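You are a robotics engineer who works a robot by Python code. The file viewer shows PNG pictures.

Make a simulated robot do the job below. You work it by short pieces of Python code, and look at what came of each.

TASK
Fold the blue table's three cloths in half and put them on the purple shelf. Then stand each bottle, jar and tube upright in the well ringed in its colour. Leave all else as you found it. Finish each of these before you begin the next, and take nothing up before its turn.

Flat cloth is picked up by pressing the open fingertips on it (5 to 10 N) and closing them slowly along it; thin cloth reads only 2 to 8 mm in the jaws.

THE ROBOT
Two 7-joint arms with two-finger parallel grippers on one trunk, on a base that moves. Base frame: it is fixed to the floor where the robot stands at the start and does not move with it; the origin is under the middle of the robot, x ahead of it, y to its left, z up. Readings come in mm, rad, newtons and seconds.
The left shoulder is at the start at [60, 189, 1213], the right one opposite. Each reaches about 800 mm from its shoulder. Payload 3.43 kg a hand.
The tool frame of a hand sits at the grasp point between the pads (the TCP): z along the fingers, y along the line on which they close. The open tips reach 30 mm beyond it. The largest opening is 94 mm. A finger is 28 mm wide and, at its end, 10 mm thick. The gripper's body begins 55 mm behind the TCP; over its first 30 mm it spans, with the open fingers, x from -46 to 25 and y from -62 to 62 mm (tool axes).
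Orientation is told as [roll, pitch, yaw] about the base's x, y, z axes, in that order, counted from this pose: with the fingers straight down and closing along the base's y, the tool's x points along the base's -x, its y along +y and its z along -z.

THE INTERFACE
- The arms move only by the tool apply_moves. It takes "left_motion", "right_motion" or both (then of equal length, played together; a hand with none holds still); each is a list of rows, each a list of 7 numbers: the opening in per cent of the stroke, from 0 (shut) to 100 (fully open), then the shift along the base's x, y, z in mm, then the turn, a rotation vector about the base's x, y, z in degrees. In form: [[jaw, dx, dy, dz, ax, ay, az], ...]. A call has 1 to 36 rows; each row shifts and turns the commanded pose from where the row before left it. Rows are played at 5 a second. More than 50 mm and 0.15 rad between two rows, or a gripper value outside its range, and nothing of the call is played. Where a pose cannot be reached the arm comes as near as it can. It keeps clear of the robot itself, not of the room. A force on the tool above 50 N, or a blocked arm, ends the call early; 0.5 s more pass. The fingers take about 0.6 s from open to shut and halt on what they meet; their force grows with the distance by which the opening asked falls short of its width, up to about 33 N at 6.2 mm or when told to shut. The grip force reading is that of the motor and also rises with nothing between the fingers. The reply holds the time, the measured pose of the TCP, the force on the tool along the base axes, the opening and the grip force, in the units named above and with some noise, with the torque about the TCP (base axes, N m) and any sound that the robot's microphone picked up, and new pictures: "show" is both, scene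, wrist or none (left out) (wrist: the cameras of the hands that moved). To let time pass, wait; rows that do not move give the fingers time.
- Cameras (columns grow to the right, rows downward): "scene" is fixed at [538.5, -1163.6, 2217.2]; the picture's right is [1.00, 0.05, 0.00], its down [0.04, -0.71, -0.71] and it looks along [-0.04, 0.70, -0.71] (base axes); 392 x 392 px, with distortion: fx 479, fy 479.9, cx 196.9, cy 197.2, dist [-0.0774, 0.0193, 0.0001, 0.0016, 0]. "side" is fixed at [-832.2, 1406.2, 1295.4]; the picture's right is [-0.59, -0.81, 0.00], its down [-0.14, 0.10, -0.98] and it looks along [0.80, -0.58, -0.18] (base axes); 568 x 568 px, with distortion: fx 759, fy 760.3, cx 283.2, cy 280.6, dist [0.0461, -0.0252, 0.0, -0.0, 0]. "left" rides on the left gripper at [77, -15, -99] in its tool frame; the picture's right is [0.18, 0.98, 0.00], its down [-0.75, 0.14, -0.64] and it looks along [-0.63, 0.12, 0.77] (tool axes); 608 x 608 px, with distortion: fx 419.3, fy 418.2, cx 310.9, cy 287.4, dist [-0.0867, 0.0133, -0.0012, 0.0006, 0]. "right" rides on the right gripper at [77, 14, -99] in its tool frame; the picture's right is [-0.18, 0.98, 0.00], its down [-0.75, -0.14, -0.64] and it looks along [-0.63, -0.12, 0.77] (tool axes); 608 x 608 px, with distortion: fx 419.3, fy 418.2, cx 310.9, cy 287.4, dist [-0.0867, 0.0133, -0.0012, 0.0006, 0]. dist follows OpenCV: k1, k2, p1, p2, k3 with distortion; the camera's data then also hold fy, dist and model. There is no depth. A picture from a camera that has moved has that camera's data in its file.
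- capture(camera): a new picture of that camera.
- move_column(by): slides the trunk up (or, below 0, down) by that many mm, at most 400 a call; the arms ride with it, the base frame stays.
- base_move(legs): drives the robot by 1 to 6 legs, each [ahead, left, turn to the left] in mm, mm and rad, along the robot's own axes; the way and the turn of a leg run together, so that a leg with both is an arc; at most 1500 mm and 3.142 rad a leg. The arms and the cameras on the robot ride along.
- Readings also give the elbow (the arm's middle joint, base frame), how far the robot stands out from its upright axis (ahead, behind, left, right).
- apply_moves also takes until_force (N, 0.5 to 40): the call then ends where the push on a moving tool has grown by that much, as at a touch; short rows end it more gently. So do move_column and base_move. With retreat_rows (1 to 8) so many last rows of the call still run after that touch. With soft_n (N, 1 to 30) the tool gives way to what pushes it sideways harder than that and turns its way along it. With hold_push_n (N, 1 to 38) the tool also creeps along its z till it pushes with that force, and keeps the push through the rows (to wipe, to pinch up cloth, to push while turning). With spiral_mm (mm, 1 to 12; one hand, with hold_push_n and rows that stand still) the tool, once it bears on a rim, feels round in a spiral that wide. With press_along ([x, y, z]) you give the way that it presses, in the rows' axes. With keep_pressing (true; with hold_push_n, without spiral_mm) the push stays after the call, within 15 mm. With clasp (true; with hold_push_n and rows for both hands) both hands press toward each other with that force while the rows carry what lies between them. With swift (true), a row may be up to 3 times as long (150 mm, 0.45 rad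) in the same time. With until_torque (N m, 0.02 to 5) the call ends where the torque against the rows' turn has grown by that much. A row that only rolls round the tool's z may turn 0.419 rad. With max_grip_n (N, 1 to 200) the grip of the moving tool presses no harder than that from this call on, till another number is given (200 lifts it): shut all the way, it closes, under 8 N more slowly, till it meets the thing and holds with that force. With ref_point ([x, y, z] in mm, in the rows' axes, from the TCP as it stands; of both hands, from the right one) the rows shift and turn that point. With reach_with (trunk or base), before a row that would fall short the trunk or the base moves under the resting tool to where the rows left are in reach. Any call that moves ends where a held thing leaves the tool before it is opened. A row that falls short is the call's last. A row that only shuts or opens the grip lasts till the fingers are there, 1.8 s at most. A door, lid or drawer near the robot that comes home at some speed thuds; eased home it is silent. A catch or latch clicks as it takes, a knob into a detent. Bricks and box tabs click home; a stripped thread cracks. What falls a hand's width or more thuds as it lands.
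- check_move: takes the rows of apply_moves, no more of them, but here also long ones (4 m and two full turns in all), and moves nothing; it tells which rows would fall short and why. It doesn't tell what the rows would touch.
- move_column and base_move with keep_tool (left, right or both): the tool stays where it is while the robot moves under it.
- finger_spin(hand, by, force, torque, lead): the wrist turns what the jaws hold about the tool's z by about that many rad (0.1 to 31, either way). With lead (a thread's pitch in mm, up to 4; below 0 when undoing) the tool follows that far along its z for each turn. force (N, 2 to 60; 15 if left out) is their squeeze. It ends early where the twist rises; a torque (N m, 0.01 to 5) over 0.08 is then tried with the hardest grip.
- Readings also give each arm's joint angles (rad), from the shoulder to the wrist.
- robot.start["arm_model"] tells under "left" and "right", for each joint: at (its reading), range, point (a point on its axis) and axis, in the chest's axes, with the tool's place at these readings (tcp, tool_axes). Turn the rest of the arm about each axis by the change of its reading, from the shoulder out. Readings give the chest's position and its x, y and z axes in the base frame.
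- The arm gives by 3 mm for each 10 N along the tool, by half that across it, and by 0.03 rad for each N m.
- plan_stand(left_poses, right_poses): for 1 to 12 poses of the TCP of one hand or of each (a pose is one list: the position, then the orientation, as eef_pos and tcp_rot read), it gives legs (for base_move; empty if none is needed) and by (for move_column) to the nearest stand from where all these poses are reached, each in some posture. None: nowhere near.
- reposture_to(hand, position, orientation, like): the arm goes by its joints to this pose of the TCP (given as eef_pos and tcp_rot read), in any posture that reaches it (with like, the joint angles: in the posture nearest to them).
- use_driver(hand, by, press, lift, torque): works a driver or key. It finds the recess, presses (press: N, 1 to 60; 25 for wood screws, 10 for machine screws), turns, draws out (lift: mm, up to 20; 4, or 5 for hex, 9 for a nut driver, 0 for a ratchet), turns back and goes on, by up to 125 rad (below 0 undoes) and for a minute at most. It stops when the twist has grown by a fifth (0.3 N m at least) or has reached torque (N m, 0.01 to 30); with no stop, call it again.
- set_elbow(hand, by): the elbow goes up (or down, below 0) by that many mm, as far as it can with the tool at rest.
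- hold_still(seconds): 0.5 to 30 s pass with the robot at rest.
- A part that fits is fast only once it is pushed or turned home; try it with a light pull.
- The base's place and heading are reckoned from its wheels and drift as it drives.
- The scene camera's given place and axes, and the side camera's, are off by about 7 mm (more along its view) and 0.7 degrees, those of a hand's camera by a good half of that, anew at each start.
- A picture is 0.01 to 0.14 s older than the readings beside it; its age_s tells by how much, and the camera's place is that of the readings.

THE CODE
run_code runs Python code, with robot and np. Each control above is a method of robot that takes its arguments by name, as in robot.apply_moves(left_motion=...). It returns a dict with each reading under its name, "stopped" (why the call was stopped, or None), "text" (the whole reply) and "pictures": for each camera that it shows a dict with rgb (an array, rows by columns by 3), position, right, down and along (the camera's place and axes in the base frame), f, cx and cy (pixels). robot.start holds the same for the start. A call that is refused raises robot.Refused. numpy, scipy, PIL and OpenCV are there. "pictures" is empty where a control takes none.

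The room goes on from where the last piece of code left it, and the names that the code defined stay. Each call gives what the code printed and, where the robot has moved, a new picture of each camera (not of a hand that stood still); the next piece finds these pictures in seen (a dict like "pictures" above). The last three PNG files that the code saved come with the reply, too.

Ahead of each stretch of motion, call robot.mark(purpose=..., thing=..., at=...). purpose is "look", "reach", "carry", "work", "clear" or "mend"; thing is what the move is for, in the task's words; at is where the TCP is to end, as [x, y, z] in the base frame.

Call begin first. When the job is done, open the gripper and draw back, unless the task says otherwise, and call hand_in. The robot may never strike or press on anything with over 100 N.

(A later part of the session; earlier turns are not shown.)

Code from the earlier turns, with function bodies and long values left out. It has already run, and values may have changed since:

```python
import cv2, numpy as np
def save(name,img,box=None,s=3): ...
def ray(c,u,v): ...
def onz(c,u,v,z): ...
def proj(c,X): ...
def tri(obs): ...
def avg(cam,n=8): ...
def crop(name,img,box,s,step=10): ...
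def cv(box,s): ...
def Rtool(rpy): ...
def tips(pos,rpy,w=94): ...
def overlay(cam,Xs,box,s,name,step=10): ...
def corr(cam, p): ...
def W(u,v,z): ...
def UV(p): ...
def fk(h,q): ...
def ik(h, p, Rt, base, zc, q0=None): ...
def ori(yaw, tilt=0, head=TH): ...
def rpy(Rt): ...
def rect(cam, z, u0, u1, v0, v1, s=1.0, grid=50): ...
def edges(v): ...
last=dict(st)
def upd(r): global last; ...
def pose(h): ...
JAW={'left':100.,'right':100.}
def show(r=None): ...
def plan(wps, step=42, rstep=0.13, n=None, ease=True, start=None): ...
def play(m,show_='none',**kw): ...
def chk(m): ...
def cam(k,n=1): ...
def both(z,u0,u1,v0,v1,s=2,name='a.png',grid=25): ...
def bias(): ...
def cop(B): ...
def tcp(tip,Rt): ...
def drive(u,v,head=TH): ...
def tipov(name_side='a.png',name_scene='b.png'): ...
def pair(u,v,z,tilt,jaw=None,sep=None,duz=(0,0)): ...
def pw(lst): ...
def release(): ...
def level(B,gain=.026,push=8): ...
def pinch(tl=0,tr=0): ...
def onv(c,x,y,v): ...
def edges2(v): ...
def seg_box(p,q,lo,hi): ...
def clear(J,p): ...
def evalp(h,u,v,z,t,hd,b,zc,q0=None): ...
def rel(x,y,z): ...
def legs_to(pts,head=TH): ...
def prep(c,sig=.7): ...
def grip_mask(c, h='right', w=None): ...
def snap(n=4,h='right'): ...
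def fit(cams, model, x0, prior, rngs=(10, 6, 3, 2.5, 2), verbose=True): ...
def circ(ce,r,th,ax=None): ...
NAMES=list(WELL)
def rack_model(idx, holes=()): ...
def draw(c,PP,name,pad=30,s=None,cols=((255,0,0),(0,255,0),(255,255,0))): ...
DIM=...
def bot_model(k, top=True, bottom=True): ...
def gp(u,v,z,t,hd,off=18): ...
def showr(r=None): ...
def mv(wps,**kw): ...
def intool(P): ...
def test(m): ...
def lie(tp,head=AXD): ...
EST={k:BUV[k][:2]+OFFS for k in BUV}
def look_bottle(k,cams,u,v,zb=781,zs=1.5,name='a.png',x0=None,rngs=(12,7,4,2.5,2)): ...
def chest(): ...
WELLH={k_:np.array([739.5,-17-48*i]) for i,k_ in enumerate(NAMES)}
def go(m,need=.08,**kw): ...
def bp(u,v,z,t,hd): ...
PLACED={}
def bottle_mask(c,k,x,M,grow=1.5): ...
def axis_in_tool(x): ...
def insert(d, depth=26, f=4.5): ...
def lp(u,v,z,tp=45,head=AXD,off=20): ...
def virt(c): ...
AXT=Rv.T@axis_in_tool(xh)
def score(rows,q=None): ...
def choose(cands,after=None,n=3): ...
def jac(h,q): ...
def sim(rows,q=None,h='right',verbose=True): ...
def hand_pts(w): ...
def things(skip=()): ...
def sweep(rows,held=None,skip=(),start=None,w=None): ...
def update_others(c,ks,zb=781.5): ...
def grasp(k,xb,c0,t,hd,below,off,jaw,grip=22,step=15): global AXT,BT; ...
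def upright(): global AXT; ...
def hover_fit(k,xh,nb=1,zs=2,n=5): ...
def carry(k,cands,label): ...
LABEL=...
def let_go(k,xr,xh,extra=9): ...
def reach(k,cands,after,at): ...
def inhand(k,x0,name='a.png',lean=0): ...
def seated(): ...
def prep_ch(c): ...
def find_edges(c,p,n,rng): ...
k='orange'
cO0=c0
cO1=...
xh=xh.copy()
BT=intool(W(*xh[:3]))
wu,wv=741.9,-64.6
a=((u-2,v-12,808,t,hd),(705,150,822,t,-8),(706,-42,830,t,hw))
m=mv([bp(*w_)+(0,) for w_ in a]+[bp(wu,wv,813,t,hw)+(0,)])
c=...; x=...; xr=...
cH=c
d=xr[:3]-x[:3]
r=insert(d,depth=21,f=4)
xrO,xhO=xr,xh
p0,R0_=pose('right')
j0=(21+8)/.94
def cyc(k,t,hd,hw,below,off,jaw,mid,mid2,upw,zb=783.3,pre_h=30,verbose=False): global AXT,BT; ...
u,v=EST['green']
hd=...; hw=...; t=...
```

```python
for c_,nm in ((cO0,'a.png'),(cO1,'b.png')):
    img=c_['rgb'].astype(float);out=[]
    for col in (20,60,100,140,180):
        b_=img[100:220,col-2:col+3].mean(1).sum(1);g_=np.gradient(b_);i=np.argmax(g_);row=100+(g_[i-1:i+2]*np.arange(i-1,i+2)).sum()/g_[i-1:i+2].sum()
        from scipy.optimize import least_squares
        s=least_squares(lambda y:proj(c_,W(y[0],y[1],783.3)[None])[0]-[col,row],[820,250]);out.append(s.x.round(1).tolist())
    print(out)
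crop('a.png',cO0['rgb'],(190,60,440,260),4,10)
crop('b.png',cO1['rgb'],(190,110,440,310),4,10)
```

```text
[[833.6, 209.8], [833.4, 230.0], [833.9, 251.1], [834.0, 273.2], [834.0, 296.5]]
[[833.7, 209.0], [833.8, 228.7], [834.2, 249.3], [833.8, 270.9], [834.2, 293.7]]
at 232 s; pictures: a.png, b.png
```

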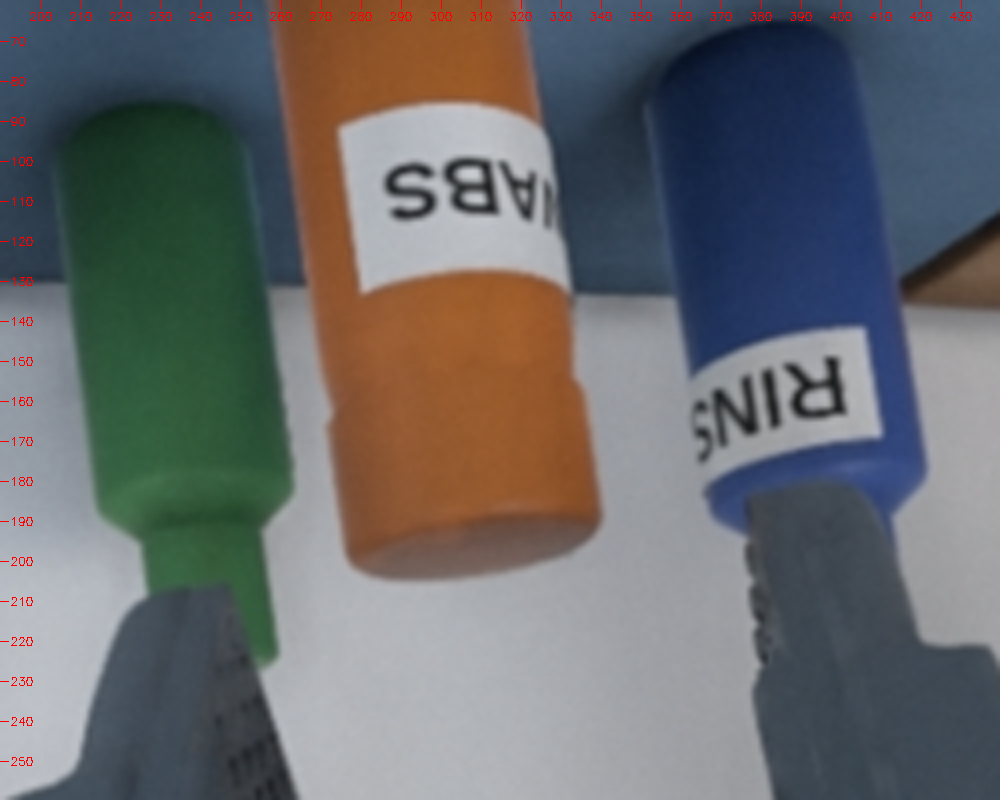

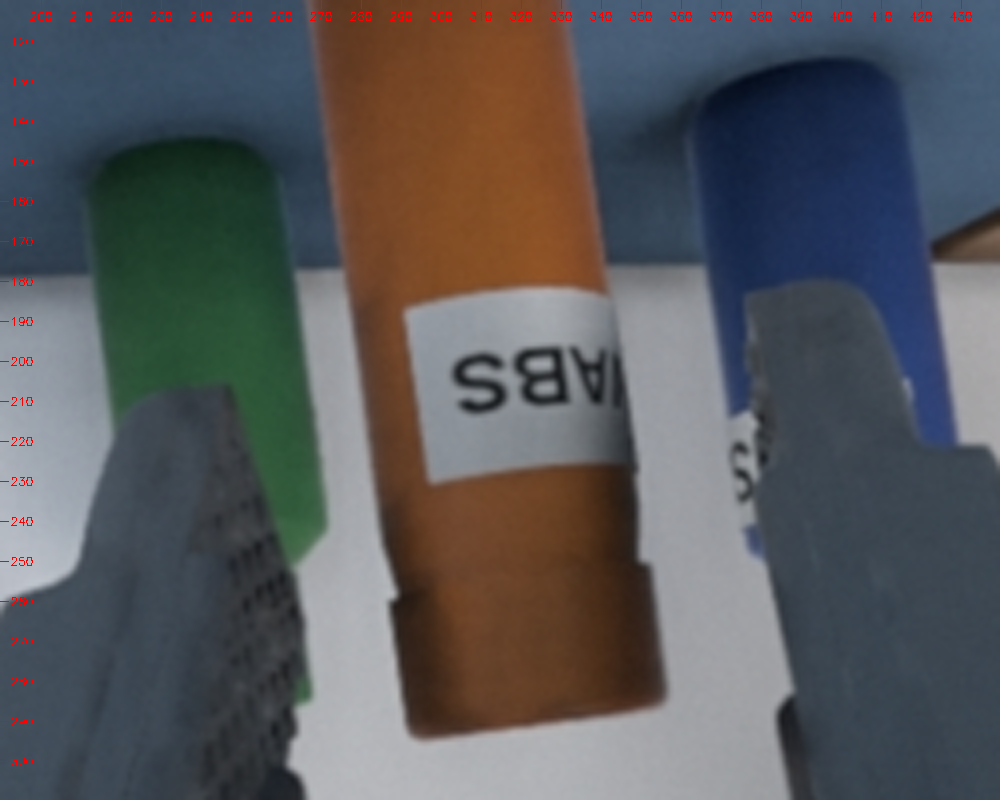

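```python
let_go('orange',xrO,xhO,extra=9)
k='green';t=52;hd=45;off=19;below=-4.3;jaw=34
DIM[k]=[12.7,7.7,69.9,48]
u,v=EST[k];zt=783.3+DIM[k][2]-below
p0,R0_=pose('right');j0=JAW['right']
cands=[]
for back in (42,50):
  for mid in [(715,100,885,t,14),(725,110,890,t,14),(720,120,890,t,20),(735,140,890,t,22),(730,100,895,t,10)]:
    cands.append(((back,mid),mv([(p0-back*R0_[:,2]+[0,0,6],R0_,j0),gp(*mid,off)+(jaw,),gp(u,v,zt+25,t,hd,off)+(jaw,)])))
after=mv([gp(u,v,zt,t,hd,off)+(jaw,)],start={'right':gp(u,v,zt+25,t,hd,off)+(jaw,)},step=15)
r=reach(k,cands,after,gp(u,v,zt,t,hd,off)[0])
if r:
    c0=snap();xb=look_bottle(k,[c0],u,v,783.3);print(xb.round(1))
```

```text
stopped None t 232.7 uv [727.4 -59.1 863.1] rot [ -0.2 -50.2 -11.2] F [0.2, -0.2, 0.0] w 30.0 g 0.0 q [-0.22, 0.56, 1.37, 1.07, 0.59, -0.76, -0.1] base [210.2, 131.8, 0.099] 1211.4
1.77 ((42, (735, 140, 890, 52, 22)), {'orange': 2.2, 'wall': 3.4, 'red': 4.1, 'yellow': 9.2}) 15 (np.float64(0.13), np.float64(0.23), 85, [-0.63, 1.09, 0.83, 0.62, -0.42, -0.32, 0.3])
stopped None t 236.2 uv [780.1 305.9 893.4] rot [  0.  -51.7  50.9] F [-0.5, 0.2, 1.3] w 30.0 g 0.0 q [-0.62, 1.0, 0.82, 0.71, -0.44, -0.32, 0.31] base [210.2, 131.8, 0.099] 1211.5
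fit [789.44, 317.56, 783.38, 13.14, 7.93, 70.52, 0.0, 0.0] n 51 med 0.25 inl 0.84
[789.4 317.6 783.4  13.1   7.9  70.5   0.    0. ]
at 236 s; pictures: scene, right, side, a.png
```

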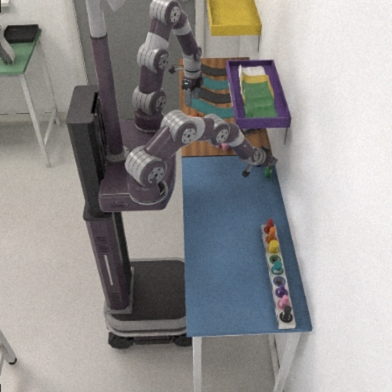

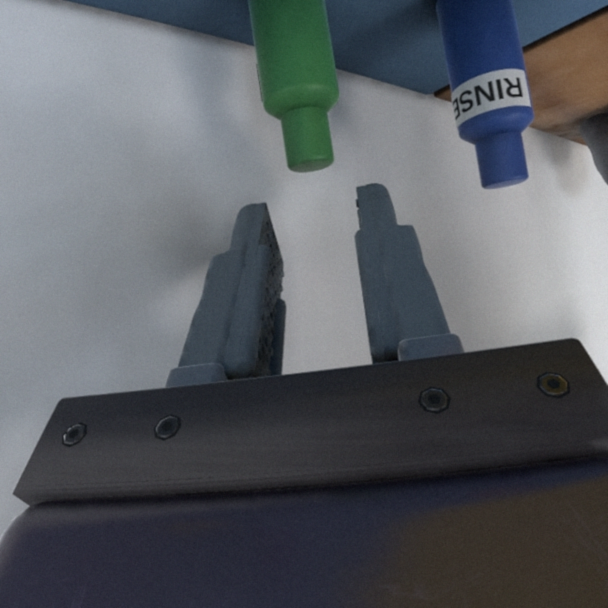

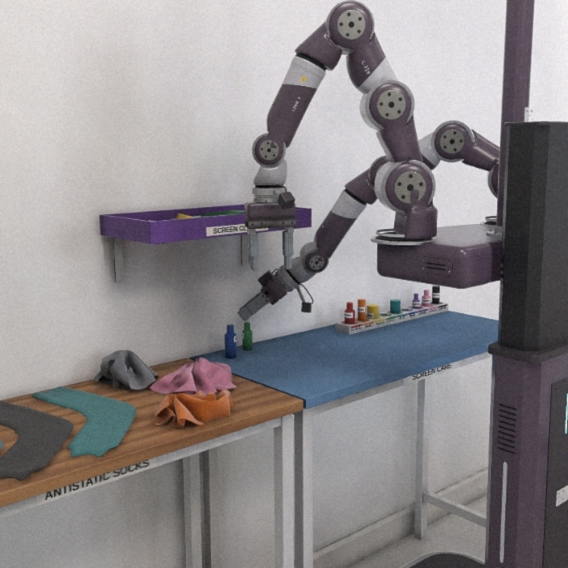

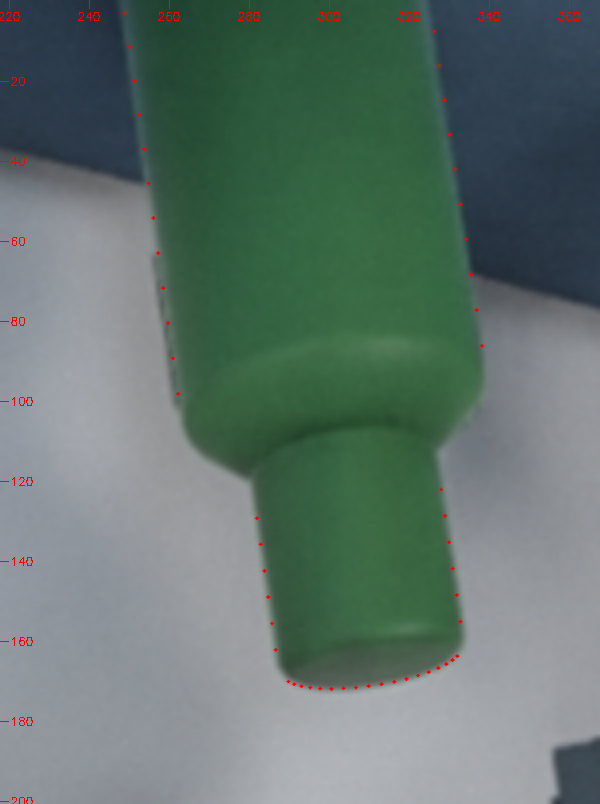

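```python
cG0=c0
xj=fit([cO0,cO1,c0],bot_model(k),xb,[10,10,3,1.5,1.5,3,0,0],rngs=(5,4,3,2))
xbl=fit([cO0,cO1,c0],bot_model('blue'),[760.7,392.8,783.3,14,8.4,77,0,0],[10,10,3,1.5,1.5,5,0,0],rngs=(10,7,4,3,2))
draw(c0,[bot_model('blue')(xbl,c0)[0]],'c.png')
below=-3.5
if np.linalg.norm(xj[:2]-xb[:2])<2.5:
    xb[:2]=(xb[:2]+xj[:2])/2
    res=grasp(k,xb,c0,t,hd,below,off,jaw)
    if res:
        xh,c1,c2=res;print(xh.round(2));cG1=c1
```

```text
fit [787.96, 316.37, 784.32, 12.78, 7.82, 70.11, 0.0, 0.0] n 150 med 0.33 inl 0.79
fit [759.88, 392.06, 783.8, 13.97, 8.79, 81.3, 0.0, 0.0] n 145 med 0.42 inl 0.8
{'wall': 3.2, 'green': 7.1, 'blue': 39.7, 'table': 58.6}
stopped None t 237.4 uv [777.6 306.7 868.8] rot [  0.  -52.3  51. ] F [-0.5, 0.2, 1.1] w 30.0 g 0.1 q [-0.63, 1.09, 0.82, 0.65, -0.4, -0.34, 0.27] base [210.2, 131.8, 0.099] 1211.5
fit [789.61, 317.83, 782.72, 13.1, 7.98, 71.07, 0.0, 0.0] n 131 med 0.31 inl 0.83
cap in tool [-0.91 -0.69 20.  ]
stopped None t 238.4 uv [778.3 306.2 869.2] rot [  0.6 -52.5  50.5] F [0.1, 0.3, 1.9] w 14.8 g 21.1 q [-0.62, 1.09, 0.81, 0.65, -0.41, -0.35, 0.29] base [210.2, 131.8, 0.099] 1211.5
fit [790.78, 318.29, 782.72, 13.1, 7.98, 71.07, 0.0, 0.0] n 50 med 0.48 inl 0.72
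bottom in tool [58.03 -0.9  66.42]
[790.78 318.29 782.72  13.1    7.98  71.07   0.     0.  ]
at 238 s; pictures: scene, right, side, c.png, b.png, a.png
```

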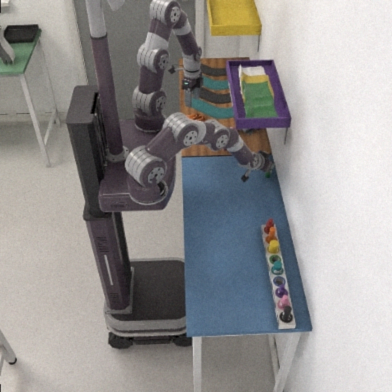

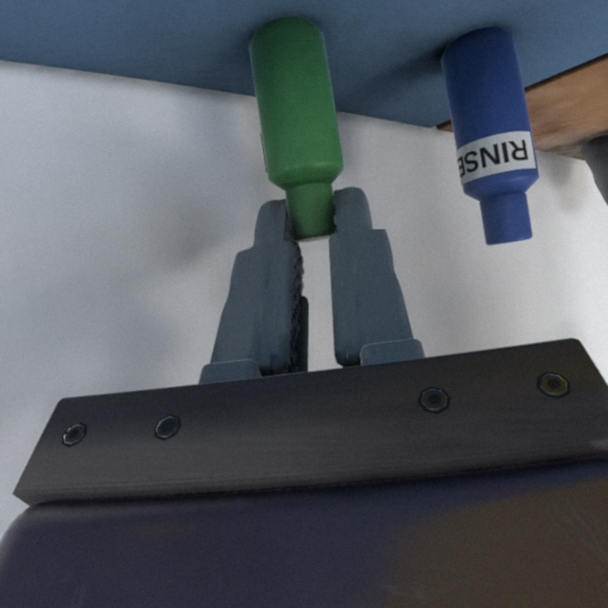

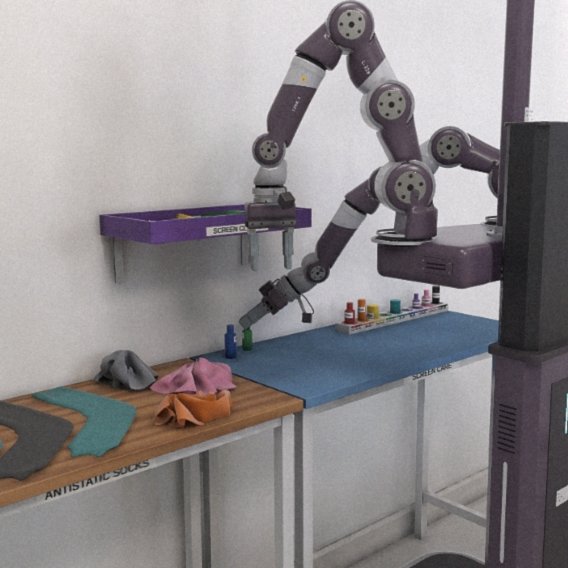

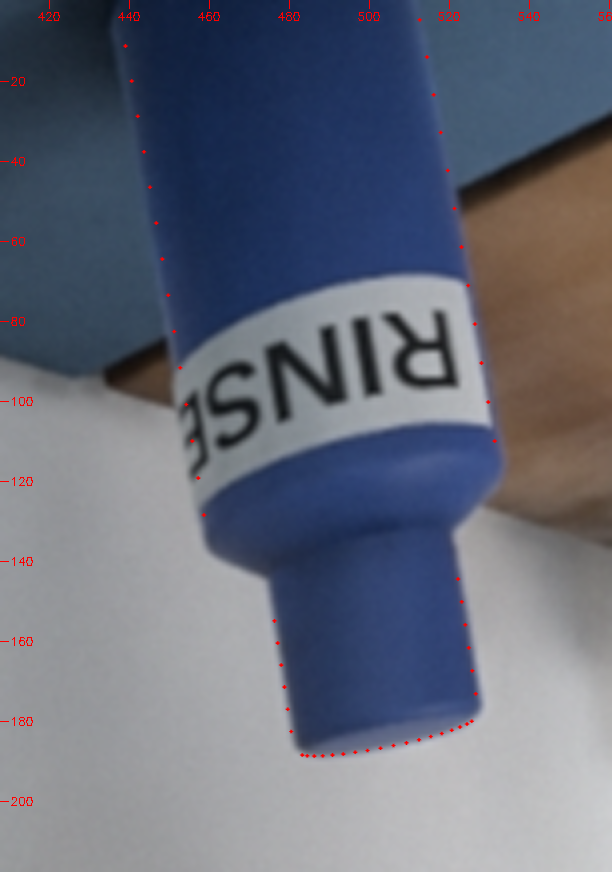

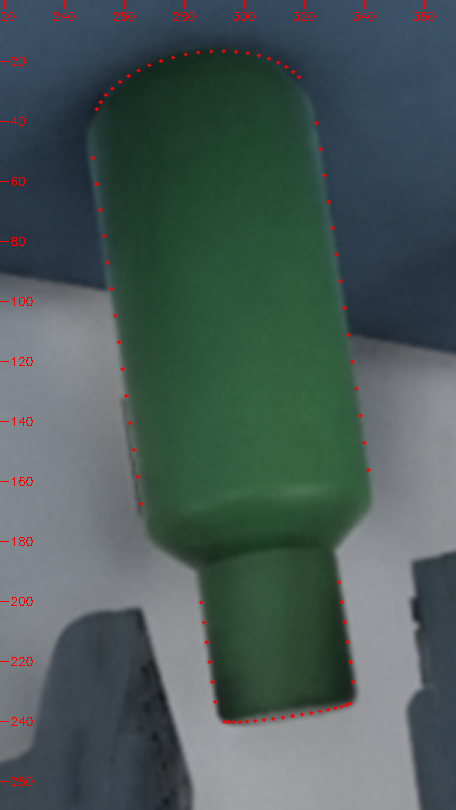

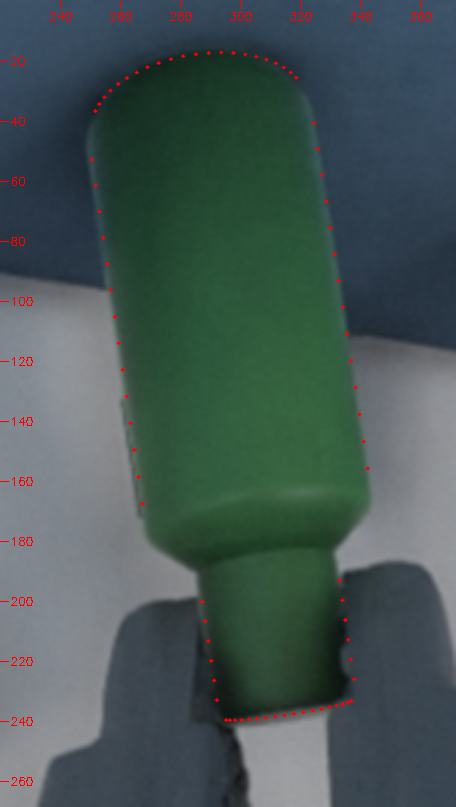

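```python
cp=UV(c2['position']);s_=.985
xh0=xh.copy();xh=xh.copy();xh[:3]=cp+(xh[:3]-cp)*s_;xh[3:6]*=s_;print(xh.round(2))
BT=intool(W(*xh[:3]));print(BT)
EST['blue']=np.array([760.2,392.3]);DIM['blue']=[14,8.8,81.3,58]
u,v=xh[:2];wu,wv=741.0,-161.3
cands=[]
for hw in (-20,-30,-35):
  for um,hm in ((715,0),(725,-10),(715,-15),(730,10)):
    a=((u-8,v-12,802,t,hd),(um,100,820,t,hm),(692,-50,826,t,(hm+2*hw)/3),(706,-140,826,t,hw))
    cands.append(((hw,um,hm),mv([bp(*w_)+(0,) for w_ in a]+[bp(wu,wv,813,t,hw)+(0,)])))
r=carry(k,cands,LABEL[k])
if r: x,xr,c=hover_fit(k,xh,nb=1,zs=4)
```

```text
[789.11 316.9  783.97  12.9    7.86  70.01   0.     0.  ]
[58.36 -0.69 63.94]
1.86 ((-35, 715, -15), {'rack': 6.6, 'yellow': 11.9, 'wall': 12.5, 'red': 16.9}) 20 (np.float64(0.24), np.float64(0.29), 94, [-0.06, 0.49, 1.29, 1.17, 0.77, -0.77, -0.16])
stopped None t 242.9 uv [ 729.  -152.7  898.6] rot [ -0.4 -51.7 -29.3] F [0.1, -0.2, -0.5] w 14.6 g 21.4 q [-0.06, 0.48, 1.32, 1.14, 0.8, -0.76, -0.18] base [210.2, 131.8, 0.099] 1213.4
fit [739.84, -162.14, 813.41, 12.9, 7.86, 70.01, 1.02, 0.05] n 50 med 0.54 inl 0.7
in-hand shift [ 0.07 -0.52  0.24]
fit [740.79, -161.72, 807.31, -0.12, 22.55, 48.0] n 15 med 0.08 inl 1.0
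well [ 740.79 -161.72  807.31] bottom [ 739.84 -162.14  813.41] to go [ 0.95  0.42 -6.1 ] by stored foot [ 1.01 -0.1  -5.86]
at 243 s; pictures: scene, right, side, a.png
```

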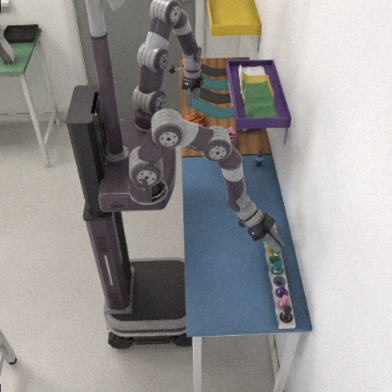

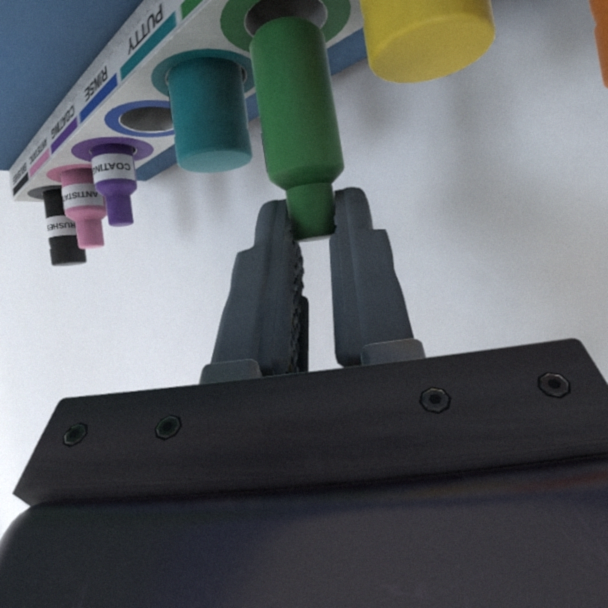

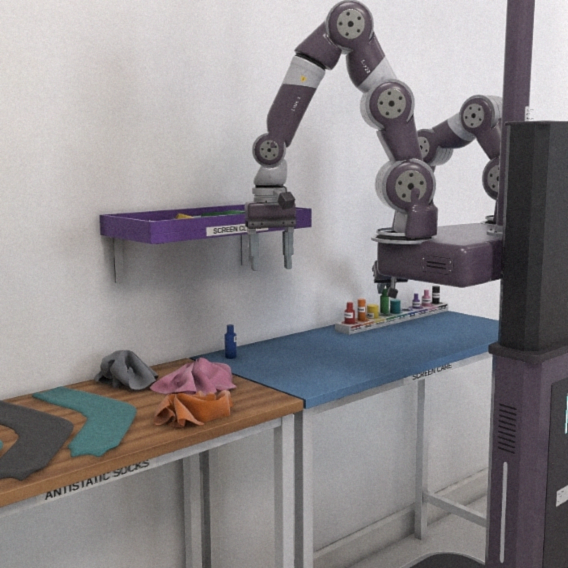

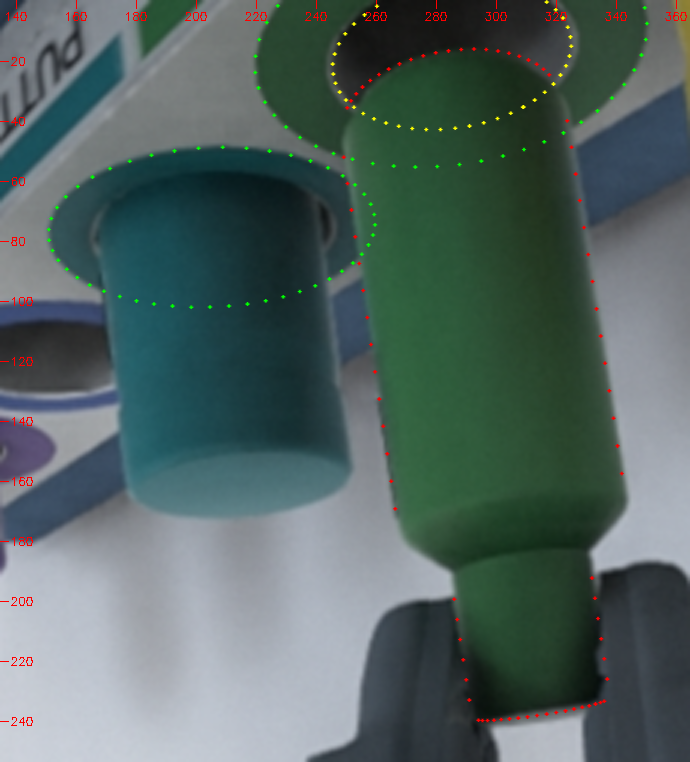

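```python
def holefit(c,k_,xk,idx,holes,x0,r0):
    c2=dict(c);c2['mask']=c['mask'].copy();bottle_mask(c,k_,xk,c2['mask'])
    for kk,xx in PLACED.items():
        if kk!=k_: bottle_mask(c,kk,xx,c2['mask'],1.5)
    y=fit([c2],rack_model(idx,holes),list(x0)+r0,[10,10,4,1.5,0,0]+[3]*len(holes),rngs=(4,3,2.5,2))
    return y,c2
print(NAMES)
xo=np.r_[742.31,-65.88,813.44,11.08,11.07,77.74,-0.08,0.14]
y1,_=holefit(cH,'orange',xo,[1,0,2,3],[1,3],xrO,[12.1,14])
y2,cm=holefit(c,'green',x,[3,4,5,6],[3,5],xr,[14,15.2])
draw(c,[rack_model([3,4,5,6],[3,5])(y2,c)[0]],'a.png',pad=10)
crop('b.png',c['rgb'],(205,0,365,70),6,10)
crop('c.png',cH['rgb'],(215,0,375,100),6,10)
```

```text
['red', 'orange', 'yellow', 'green', 'teal', 'blue', 'purple', 'pink', 'black']
fit [742.1, -64.56, 806.75, 0.28, 22.55, 48.0, 11.96, 14.29] n 165 med 0.37 inl 0.9
fit [740.37, -160.85, 807.79, -0.27, 22.55, 48.0, 14.2, 15.33] n 82 med 0.33 inl 0.89
at 243 s; pictures: a.png, b.png, c.png
```

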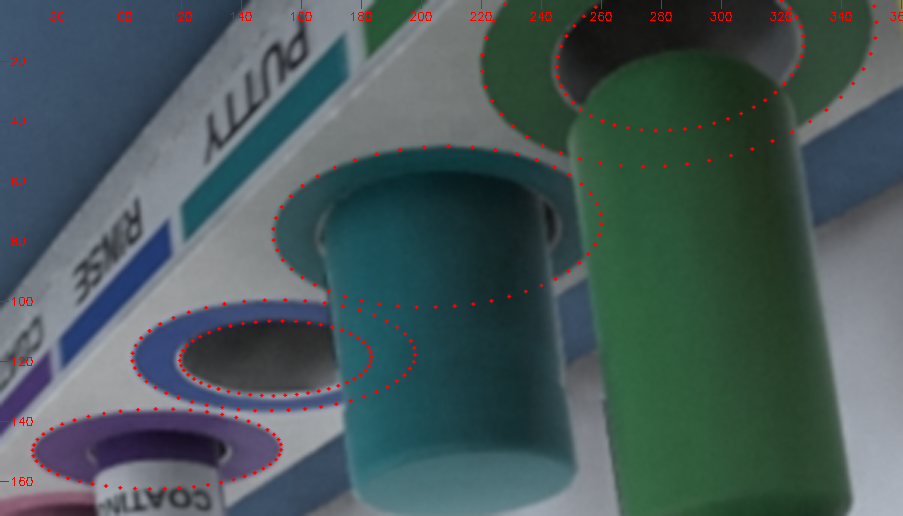

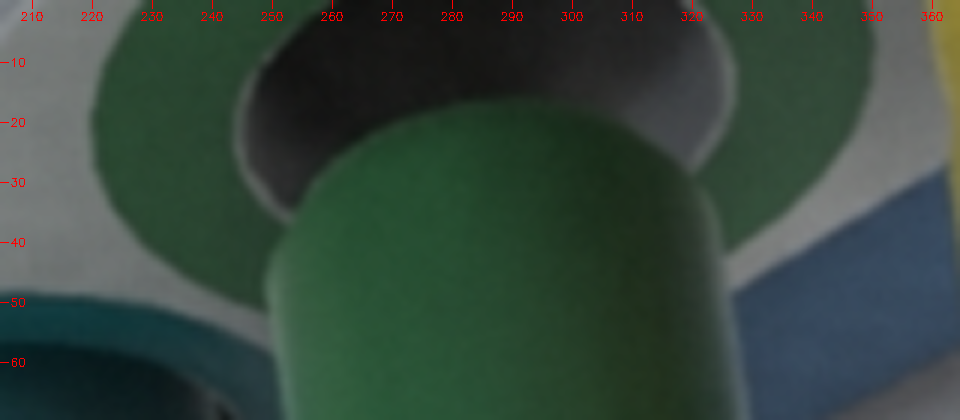

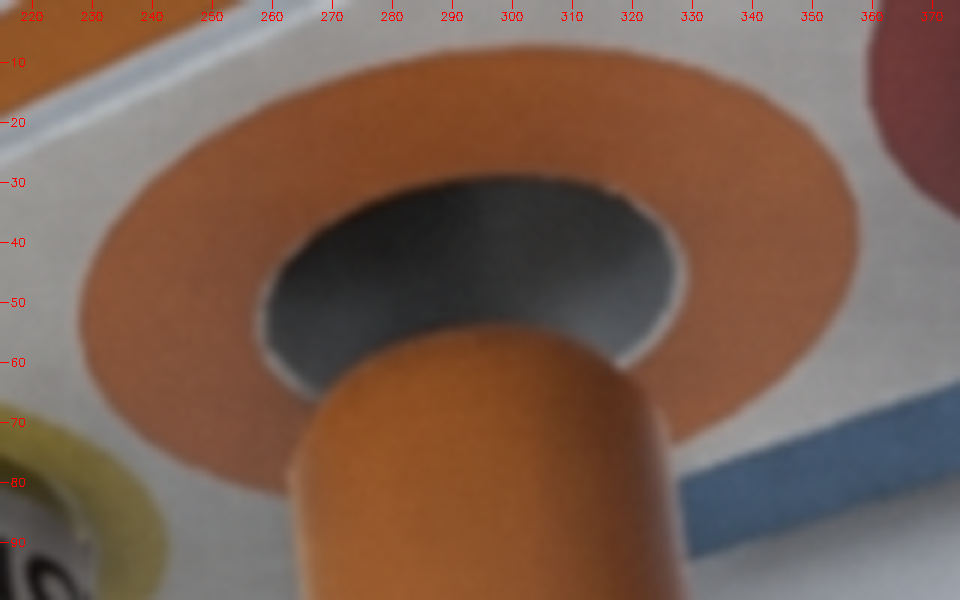

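```python
cHg=c;xr=y2[:6].copy()
d=xr[:3]-x[:3]-.6*np.array([.82,-.57,0]);print(d)
r=insert(d,depth=22,f=4)
print(seated())
```

```text
[ 0.0360734   1.63064513 -5.62427909]
stopped stopped in row 7 (right hand): the force on the tool changed by as much as was asked; the commanded pose now lies on the row's line, as far along as the tool got t 244.8 uv [ 729.7 -151.3  889.4] rot [ -0.7 -51.8 -29. ] F [0.0, -1.4, 0.6] w 14.6 g 21.5 q [-0.07, 0.53, 1.31, 1.12, 0.8, -0.76, -0.18] base [210.2, 131.8, 0.099] 1213.4
bottom now [ 740.5 -160.6  804. ] M [-0.14, 0.01, -0.03]
False
at 245 s; pictures: scene, right, side
```

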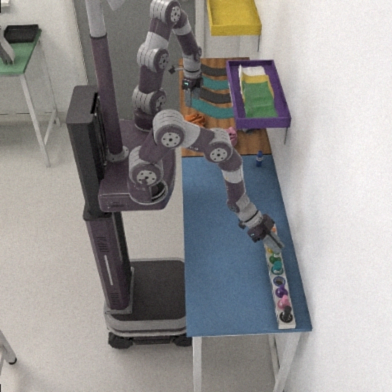

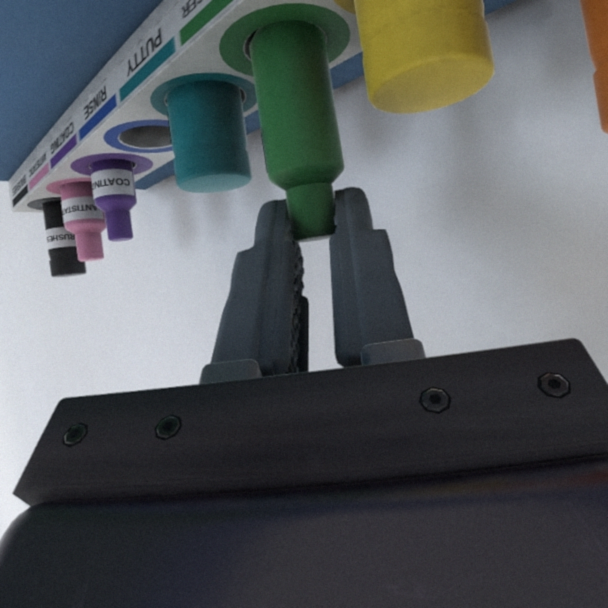

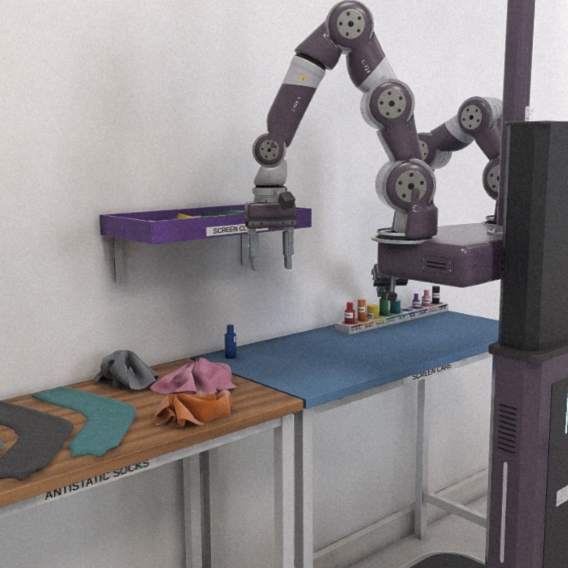

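```python
c=snap(6);crop('a.png',c['rgb'],(210,0,360,90),7,10);print(last['right_moment'])
```

```text
[-0.14, 0.01, -0.03]
at 245 s; pictures: a.png
```

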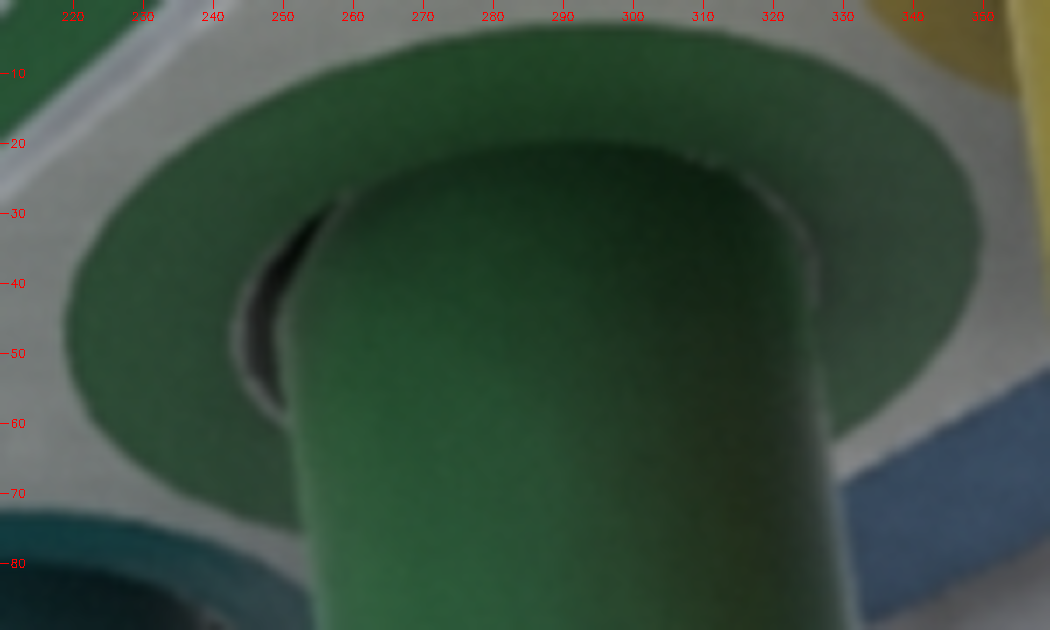

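```python
robot.mark(purpose='carry',thing=LABEL[k],at=(pose('right')[0]+[0,-1,-16]).tolist())
rows=[[0,*W(0,-1.1,-1),0,0,0]]+[[0,0,0,-z_,0,0,0] for z_ in (3.5,3.5,2.5,2.2,2.2,2.2,1.5)]
r=go({'right_motion':rows},until_force=4.5)
p,Rt=pose('right');print('bottom now',UV(p+Rt@BT).round(1),r['right_moment'],seated())
```

```text
stopped stopped in row 8 (right hand): the force on the tool changed by as much as was asked; the commanded pose now lies on the row's line, as far along as the tool got t 247.1 uv [ 729.5 -151.9  873.7] rot [ -0.7 -51.8 -29. ] F [0.4, -1.6, 0.3] w 14.6 g 21.6 q [-0.07, 0.59, 1.31, 1.07, 0.79, -0.78, -0.17] base [210.2, 131.8, 0.099] 1213.4
bottom now [ 740.3 -161.2  788.3] [-0.11, 0.02, -0.05] True
at 247 s; pictures: scene, right, side
```

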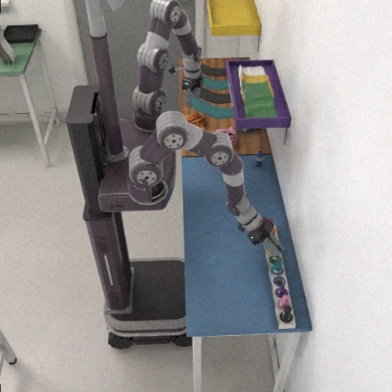

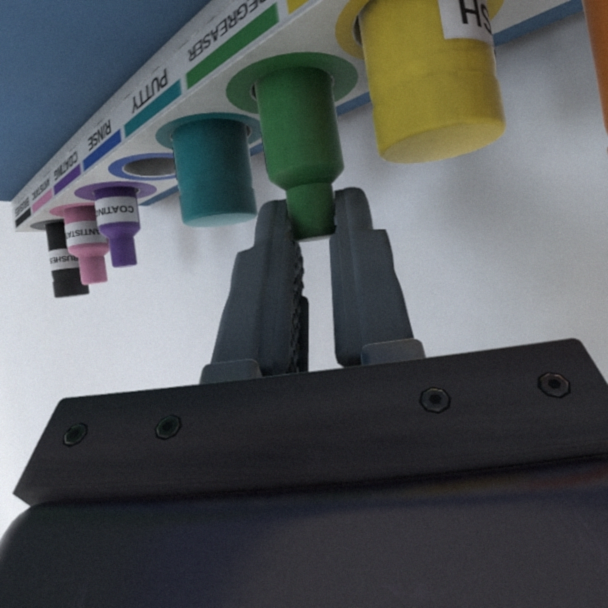

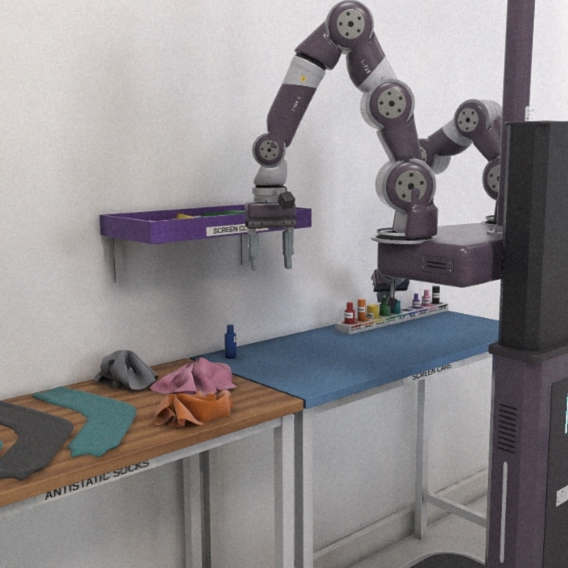

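```python
PLACED['green']=np.r_[xr[0],xr[1],788,xh[3:6],0,0];DIM['green'][:3]=list(xh[3:6]);xrG,xhG=xr,xh
WELLH['blue']=np.array([739.5,-258.2])
p0,R0_=pose('right');j0=(14.6+10)/.94
u,v=EST['blue']
for below,jaw in ((21,50),(-3.5,36)):
 for t in (55,60,65):
  off=30-14/np.tan(np.radians(t))
  for hd in (10,20,30,40):
    hw=-30
    mid=[(725,130,895,t,(hd-25)/2+5)]
    mid2=[(u-8,v-12,802,t,hd),(715,100,822,t,-10),(690,-70,828,t,-25),(702,-232,826,t,hw)]
    print(below,t,hd,hw,cyc('blue',t,hd,hw,below,off,jaw,mid,mid2,(-26,18,34),pre_h=25))
```

```text
21 55 10 -30 (np.float64(3.59), (np.float64(0.19), np.float64(0.13), 84, [0.29, 0.64, 1.38, 0.95, 0.26, -0.8, -0.05]), {'blue': 0.0, 'green': 3.4, 'orange': 12.9, 'yellow': 14.4}, {'rack': 6.7, 'teal': 11.1, 'red': 15.1, 'yellow': 22.1}, 'every row is in reach')
21 55 20 -30 (np.float64(3.44), (np.float64(0.18), np.float64(0.14), 75, [0.29, 0.65, 1.37, 0.96, 0.26, -0.8, -0.05]), {'blue': 0.0, 'green': 3.4, 'orange': 13.0, 'yellow': 14.4}, {'rack': 6.7, 'teal': 11.1, 'red': 15.0, 'yellow': 22.1}, 'every row is in reach')
21 55 30 -30 (np.float64(4.21), (np.float64(0.16), np.float64(0.15), 63, [0.29, 0.65, 1.37, 0.96, 0.26, -0.8, -0.05]), {'blue': 2.1, 'green': 3.4, 'orange': 13.2, 'yellow': 14.3}, {'rack': 6.7, 'teal': 11.1, 'red': 14.9, 'yellow': 22.2}, 'every row is in reach')
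21 55 40 -30 (np.float64(5.01), (np.float64(0.15), np.float64(0.15), 55, [0.29, 0.65, 1.36, 0.97, 0.26, -0.8, -0.05]), {'green': 3.3, 'blue': 3.5, 'orange': 13.2, 'yellow': 14.3}, {'rack': 6.7, 'teal': 10.9, 'red': 14.8, 'purple': 22.6}, 'every row is in reach')
21 60 10 -30 (np.float64(4.01), (np.float64(0.2), np.float64(0.09), 100, [0.29, 0.69, 1.41, 0.91, 0.25, -0.92, -0.04]), {'blue': 0.0, 'green': 3.4, 'orange': 13.5, 'yellow': 14.4}, {'rack': 6.7, 'teal': 11.1, 'red': 15.0, 'yellow': 22.1}, 'every row is in reach')
21 60 20 -30 (np.float64(3.8), (np.float64(0.17), np.float64(0.1), 90, [0.29, 0.69, 1.4, 0.92, 0.25, -0.92, -0.04]), {'blue': 0.0, 'green': 3.4, 'orange': 13.5, 'yellow': 14.4}, {'rack': 6.7, 'teal': 11.1, 'red': 14.9, 'yellow': 22.2}, 'every row is in reach')
21 60 30 -30 (np.float64(3.78), (np.float64(0.18), np.float64(0.11), 78, [0.29, 0.69, 1.39, 0.93, 0.25, -0.92, -0.04]), {'blue': 2.6, 'green': 3.4, 'orange': 13.7, 'yellow': 14.3}, {'rack': 6.7, 'teal': 11.3, 'red': 15.1, 'yellow': 22.3}, 'every row is in reach')
21 60 40 -30 (np.float64(3.86), (np.float64(0.15), np.float64(0.11), 70, [0.29, 0.69, 1.39, 0.93, 0.25, -0.92, -0.04]), {'green': 3.3, 'blue': 5.0, 'orange': 13.7, 'yellow': 14.3}, {'rack': 6.7, 'teal': 11.0, 'red': 14.8, 'purple': 22.6}, 'every row is in reach')
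21 65 10 -30 (np.float64(4.37), (np.float64(0.2), np.float64(0.06), 114, [0.28, 0.74, 1.43, 0.86, 0.25, -1.03, -0.03]), {'blue': 0.0, 'green': 3.4, 'orange': 13.9, 'yellow': 14.4}, {'rack': 6.7, 'teal': 11.1, 'red': 15.0, 'yellow': 22.2}, 'right hand would fall short: row 20 (row')
21 65 20 -30 (np.float64(4.13), (np.float64(0.19), np.float64(0.07), 104, [0.28, 0.75, 1.42, 0.88, 0.25, -1.04, -0.03]), {'blue': 0.0, 'green': 3.4, 'orange': 14.0, 'yellow': 14.4}, {'rack': 6.7, 'teal': 11.3, 'red': 15.2, 'yellow': 22.4}, 'every row is in reach')
21 65 30 -30 (np.float64(4.1), (np.float64(0.19), np.float64(0.08), 92, [0.28, 0.75, 1.41, 0.89, 0.25, -1.04, -0.03]), {'blue': 3.2, 'green': 3.2, 'orange': 14.2, 'yellow': 14.3}, {'rack': 6.7, 'teal': 11.2, 'red': 15.0, 'yellow': 22.3}, 'every row is in reach')
21 65 40 -30 (np.float64(4.09), (np.float64(0.16), np.float64(0.08), 85, [0.28, 0.75, 1.41, 0.89, 0.25, -1.04, -0.03]), {'green': 3.3, 'blue': 6.2, 'orange': 14.0, 'yellow': 14.3}, {'rack': 6.7, 'teal': 11.0, 'red': 14.8, 'purple': 22.6}, 'every row is in reach')
-3.5 55 10 -30 (np.float64(3.35), (np.float64(0.18), np.float64(0.15), 74, [0.29, 0.54, 1.39, 1.03, 0.26, -0.78, -0.06]), {'green': 3.4, 'blue': 7.1, 'orange': 13.3, 'yellow': 14.4}, {'rack': 6.7, 'teal': 11.1, 'red': 15.1, 'yellow': 22.1}, 'every row is in reach')
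-3.5 55 20 -30 (np.float64(3.99), (np.float64(0.17), np.float64(0.15), 64, [0.29, 0.54, 1.38, 1.04, 0.26, -0.78, -0.06]), {'green': 3.4, 'blue': 7.1, 'orange': 13.4, 'yellow': 14.4}, {'rack': 6.7, 'teal': 11.1, 'red': 15.0, 'yellow': 22.1}, 'every row is in reach')
-3.5 55 30 -30 (np.float64(5.14), (np.float64(0.16), np.float64(0.16), 53, [0.29, 0.54, 1.38, 1.04, 0.26, -0.78, -0.06]), {'green': 3.4, 'blue': 7.1, 'orange': 13.9, 'yellow': 14.3}, {'rack': 6.7, 'teal': 11.1, 'red': 14.9, 'yellow': 22.2}, 'every row is in reach')
-3.5 55 40 -30 (np.float64(6.27), (np.float64(0.15), np.float64(0.16), 41, [0.29, 0.54, 1.38, 1.04, 0.26, -0.78, -0.06]), {'green': 3.3, 'blue': 7.1, 'orange': 13.8, 'yellow': 14.3}, {'rack': 6.7, 'teal': 10.9, 'red': 14.8, 'purple': 22.6}, 'every row is in reach')
-3.5 60 10 -30 (np.float64(3.79), (np.float64(0.17), np.float64(0.11), 90, [0.29, 0.57, 1.42, 1.0, 0.26, -0.9, -0.04]), {'green': 3.4, 'blue': 7.1, 'orange': 13.9, 'yellow': 14.4}, {'rack': 6.7, 'teal': 11.1, 'red': 15.0, 'yellow': 22.1}, 'every row is in reach')
-3.5 60 20 -30 (np.float64(3.72), (np.float64(0.17), np.float64(0.11), 80, [0.29, 0.58, 1.42, 1.01, 0.26, -0.91, -0.04]), {'green': 3.4, 'blue': 7.1, 'orange': 13.9, 'yellow': 14.4}, {'rack': 6.7, 'teal': 11.1, 'red': 14.9, 'yellow': 22.2}, 'every row is in reach')
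-3.5 60 30 -30 (np.float64(4.15), (np.float64(0.18), np.float64(0.11), 67, [0.29, 0.58, 1.41, 1.01, 0.26, -0.91, -0.04]), {'green': 3.4, 'blue': 7.1, 'yellow': 14.3, 'orange': 14.4}, {'rack': 6.7, 'teal': 11.3, 'red': 15.1, 'yellow': 22.3}, 'every row is in reach')
-3.5 60 40 -30 (np.float64(5.21), (np.float64(0.15), np.float64(0.12), 56, [0.29, 0.58, 1.41, 1.01, 0.26, -0.91, -0.04]), {'green': 3.3, 'blue': 7.1, 'yellow': 14.3, 'orange': 14.3}, {'rack': 6.7, 'teal': 11.0, 'red': 14.8, 'purple': 22.6}, 'every row is in reach')
-3.5 65 10 -30 (np.float64(4.17), (np.float64(0.18), np.float64(0.07), 106, [0.28, 0.63, 1.44, 0.96, 0.26, -1.03, -0.03]), {'green': 3.4, 'blue': 7.1, 'orange': 14.3, 'yellow': 14.4}, {'rack': 6.7, 'teal': 11.1, 'red': 15.0, 'yellow': 22.2}, 'every row is in reach')
-3.5 65 20 -30 (np.float64(4.12), (np.float64(0.19), np.float64(0.08), 95, [0.28, 0.63, 1.44, 0.96, 0.26, -1.03, -0.03]), {'green': 3.4, 'blue': 7.1, 'orange': 14.4, 'yellow': 14.4}, {'rack': 6.7, 'teal': 11.3, 'red': 15.2, 'yellow': 22.4}, 'every row is in reach')
-3.5 65 30 -30 (np.float64(4.11), (np.float64(0.19), np.float64(0.08), 81, [0.28, 0.63, 1.44, 0.97, 0.26, -1.03, -0.03]), {'green': 3.3, 'blue': 7.1, 'yellow': 14.3, 'orange': 14.9}, {'rack': 6.7, 'teal': 11.2, 'red': 15.0, 'yellow': 22.3}, 'every row is in reach')
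-3.5 65 40 -30 (np.float64(4.13), (np.float64(0.16), np.float64(0.08), 72, [0.28, 0.63, 1.44, 0.97, 0.26, -1.03, -0.03]), {'green': 3.3, 'blue': 7.1, 'yellow': 14.3, 'orange': 14.4}, {'rack': 6.7, 'teal': 11.0, 'red': 14.8, 'purple': 22.6}, 'every row is in reach')
at 247 s; pictures: scene, side
```

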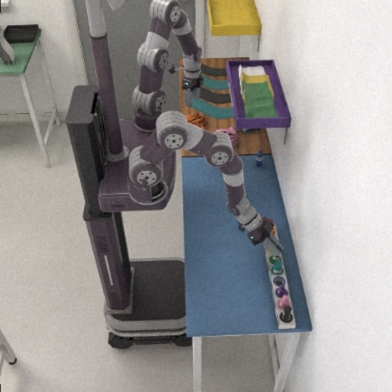

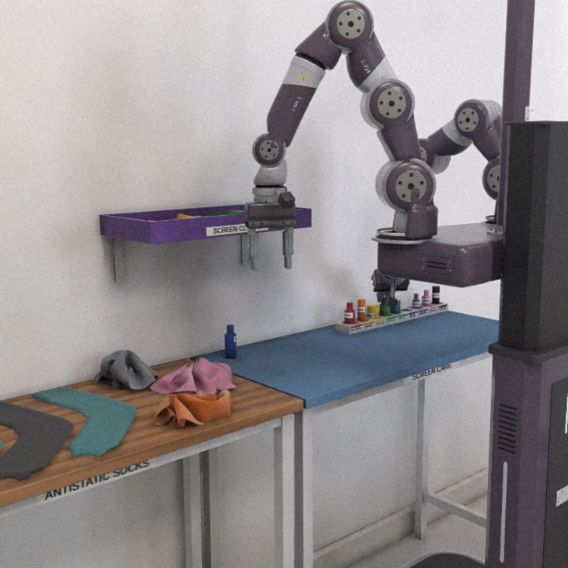

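```python
k='blue';t=55;hd=14;off=20;below=21;jaw=48
u,v=EST[k];zt=783.5+DIM[k][2]-below
g=gp(u,v,zt,t,hd,off)
BTs,As=BT,AXT
BT=g[1].T@(W(u,v,783.5)-g[0]);AXT=g[1].T@np.array([0,0,1.])
for hw in (-35,-25,-15): print(hw,sweep([[0,*(-5*bp(0,0,0,t,hw)[1][:,2]),0,0,0]]*8,skip=(k,),start=bp(*WELLH[k],788,t,hw),w=36))
BT,AXT=BTs,As
let_go('green',xrG,xhG,extra=10)
pre=(g[0]-48*g[1][:,2],g[1],jaw)
p0,R0_=pose('right');j0=JAW['right']
cands=[]
for up in [(-26,18,36),(-20,14,40)]:
  for mid in [(725,130,900,t,0),(720,100,900,t,-10),(715,120,895,t,-5),(730,60,905,t,-15),(705,100,895,t,-15)]:
    cands.append(((up,mid),mv([(p0+W(*up),R0_,j0),gp(*mid,off)+(jaw,),pre])))
after=mv([g+(jaw,)],start={'right':pre},step=15)
r=reach(k,cands,after,g[0])
if r:
    c0=snap();xb=look_bottle(k,[c0],u,v,783.5);print(xb.round(1))
```

```text
-35 {'teal': 0.5, 'purple': 11.5, 'green': 23.5, 'rack': 25.8}
-25 {'teal': 0.0, 'purple': 10.9, 'rack': 25.8, 'green': 38.7}
-15 {'teal': 1.9, 'purple': 11.2, 'rack': 25.8, 'green': 46.5}
stopped None t 247.9 uv [ 729.5 -152.2  873.9] rot [ -0.8 -51.8 -28.9] F [0.0, 0.0, 0.1] w 24.6 g 0.1 q [-0.06, 0.59, 1.31, 1.07, 0.79, -0.78, -0.17] base [210.2, 131.8, 0.099] 1213.4
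1.54 (((-20, 14, 40), (730, 60, 905, 55, -15)), {'green': 3.4, 'yellow': 16.0, 'orange': 19.5, 'teal': 20.8}) 16 (np.float64(0.12), np.float64(0.31), 94, [-0.98, 1.52, 0.32, 0.53, 1.49, -0.58, -1.0])
stopped None t 251.5 uv [705.4 379.4 882.5] rot [  0.5 -55.1  19.5] F [-0.5, 0.2, 1.1] w 44.8 g 0.1 q [-1.03, 1.22, 0.59, 0.7, 1.34, -0.63, -0.77] base [210.2, 131.8, 0.099] 1213.5
fit [761.05, 391.46, 783.6, 13.97, 8.79, 81.82, 0.0, 0.0] n 80 med 0.27 inl 0.9
[761.1 391.5 783.6  14.    8.8  81.8   0.    0. ]
at 251 s; pictures: scene, right, side, a.png
```

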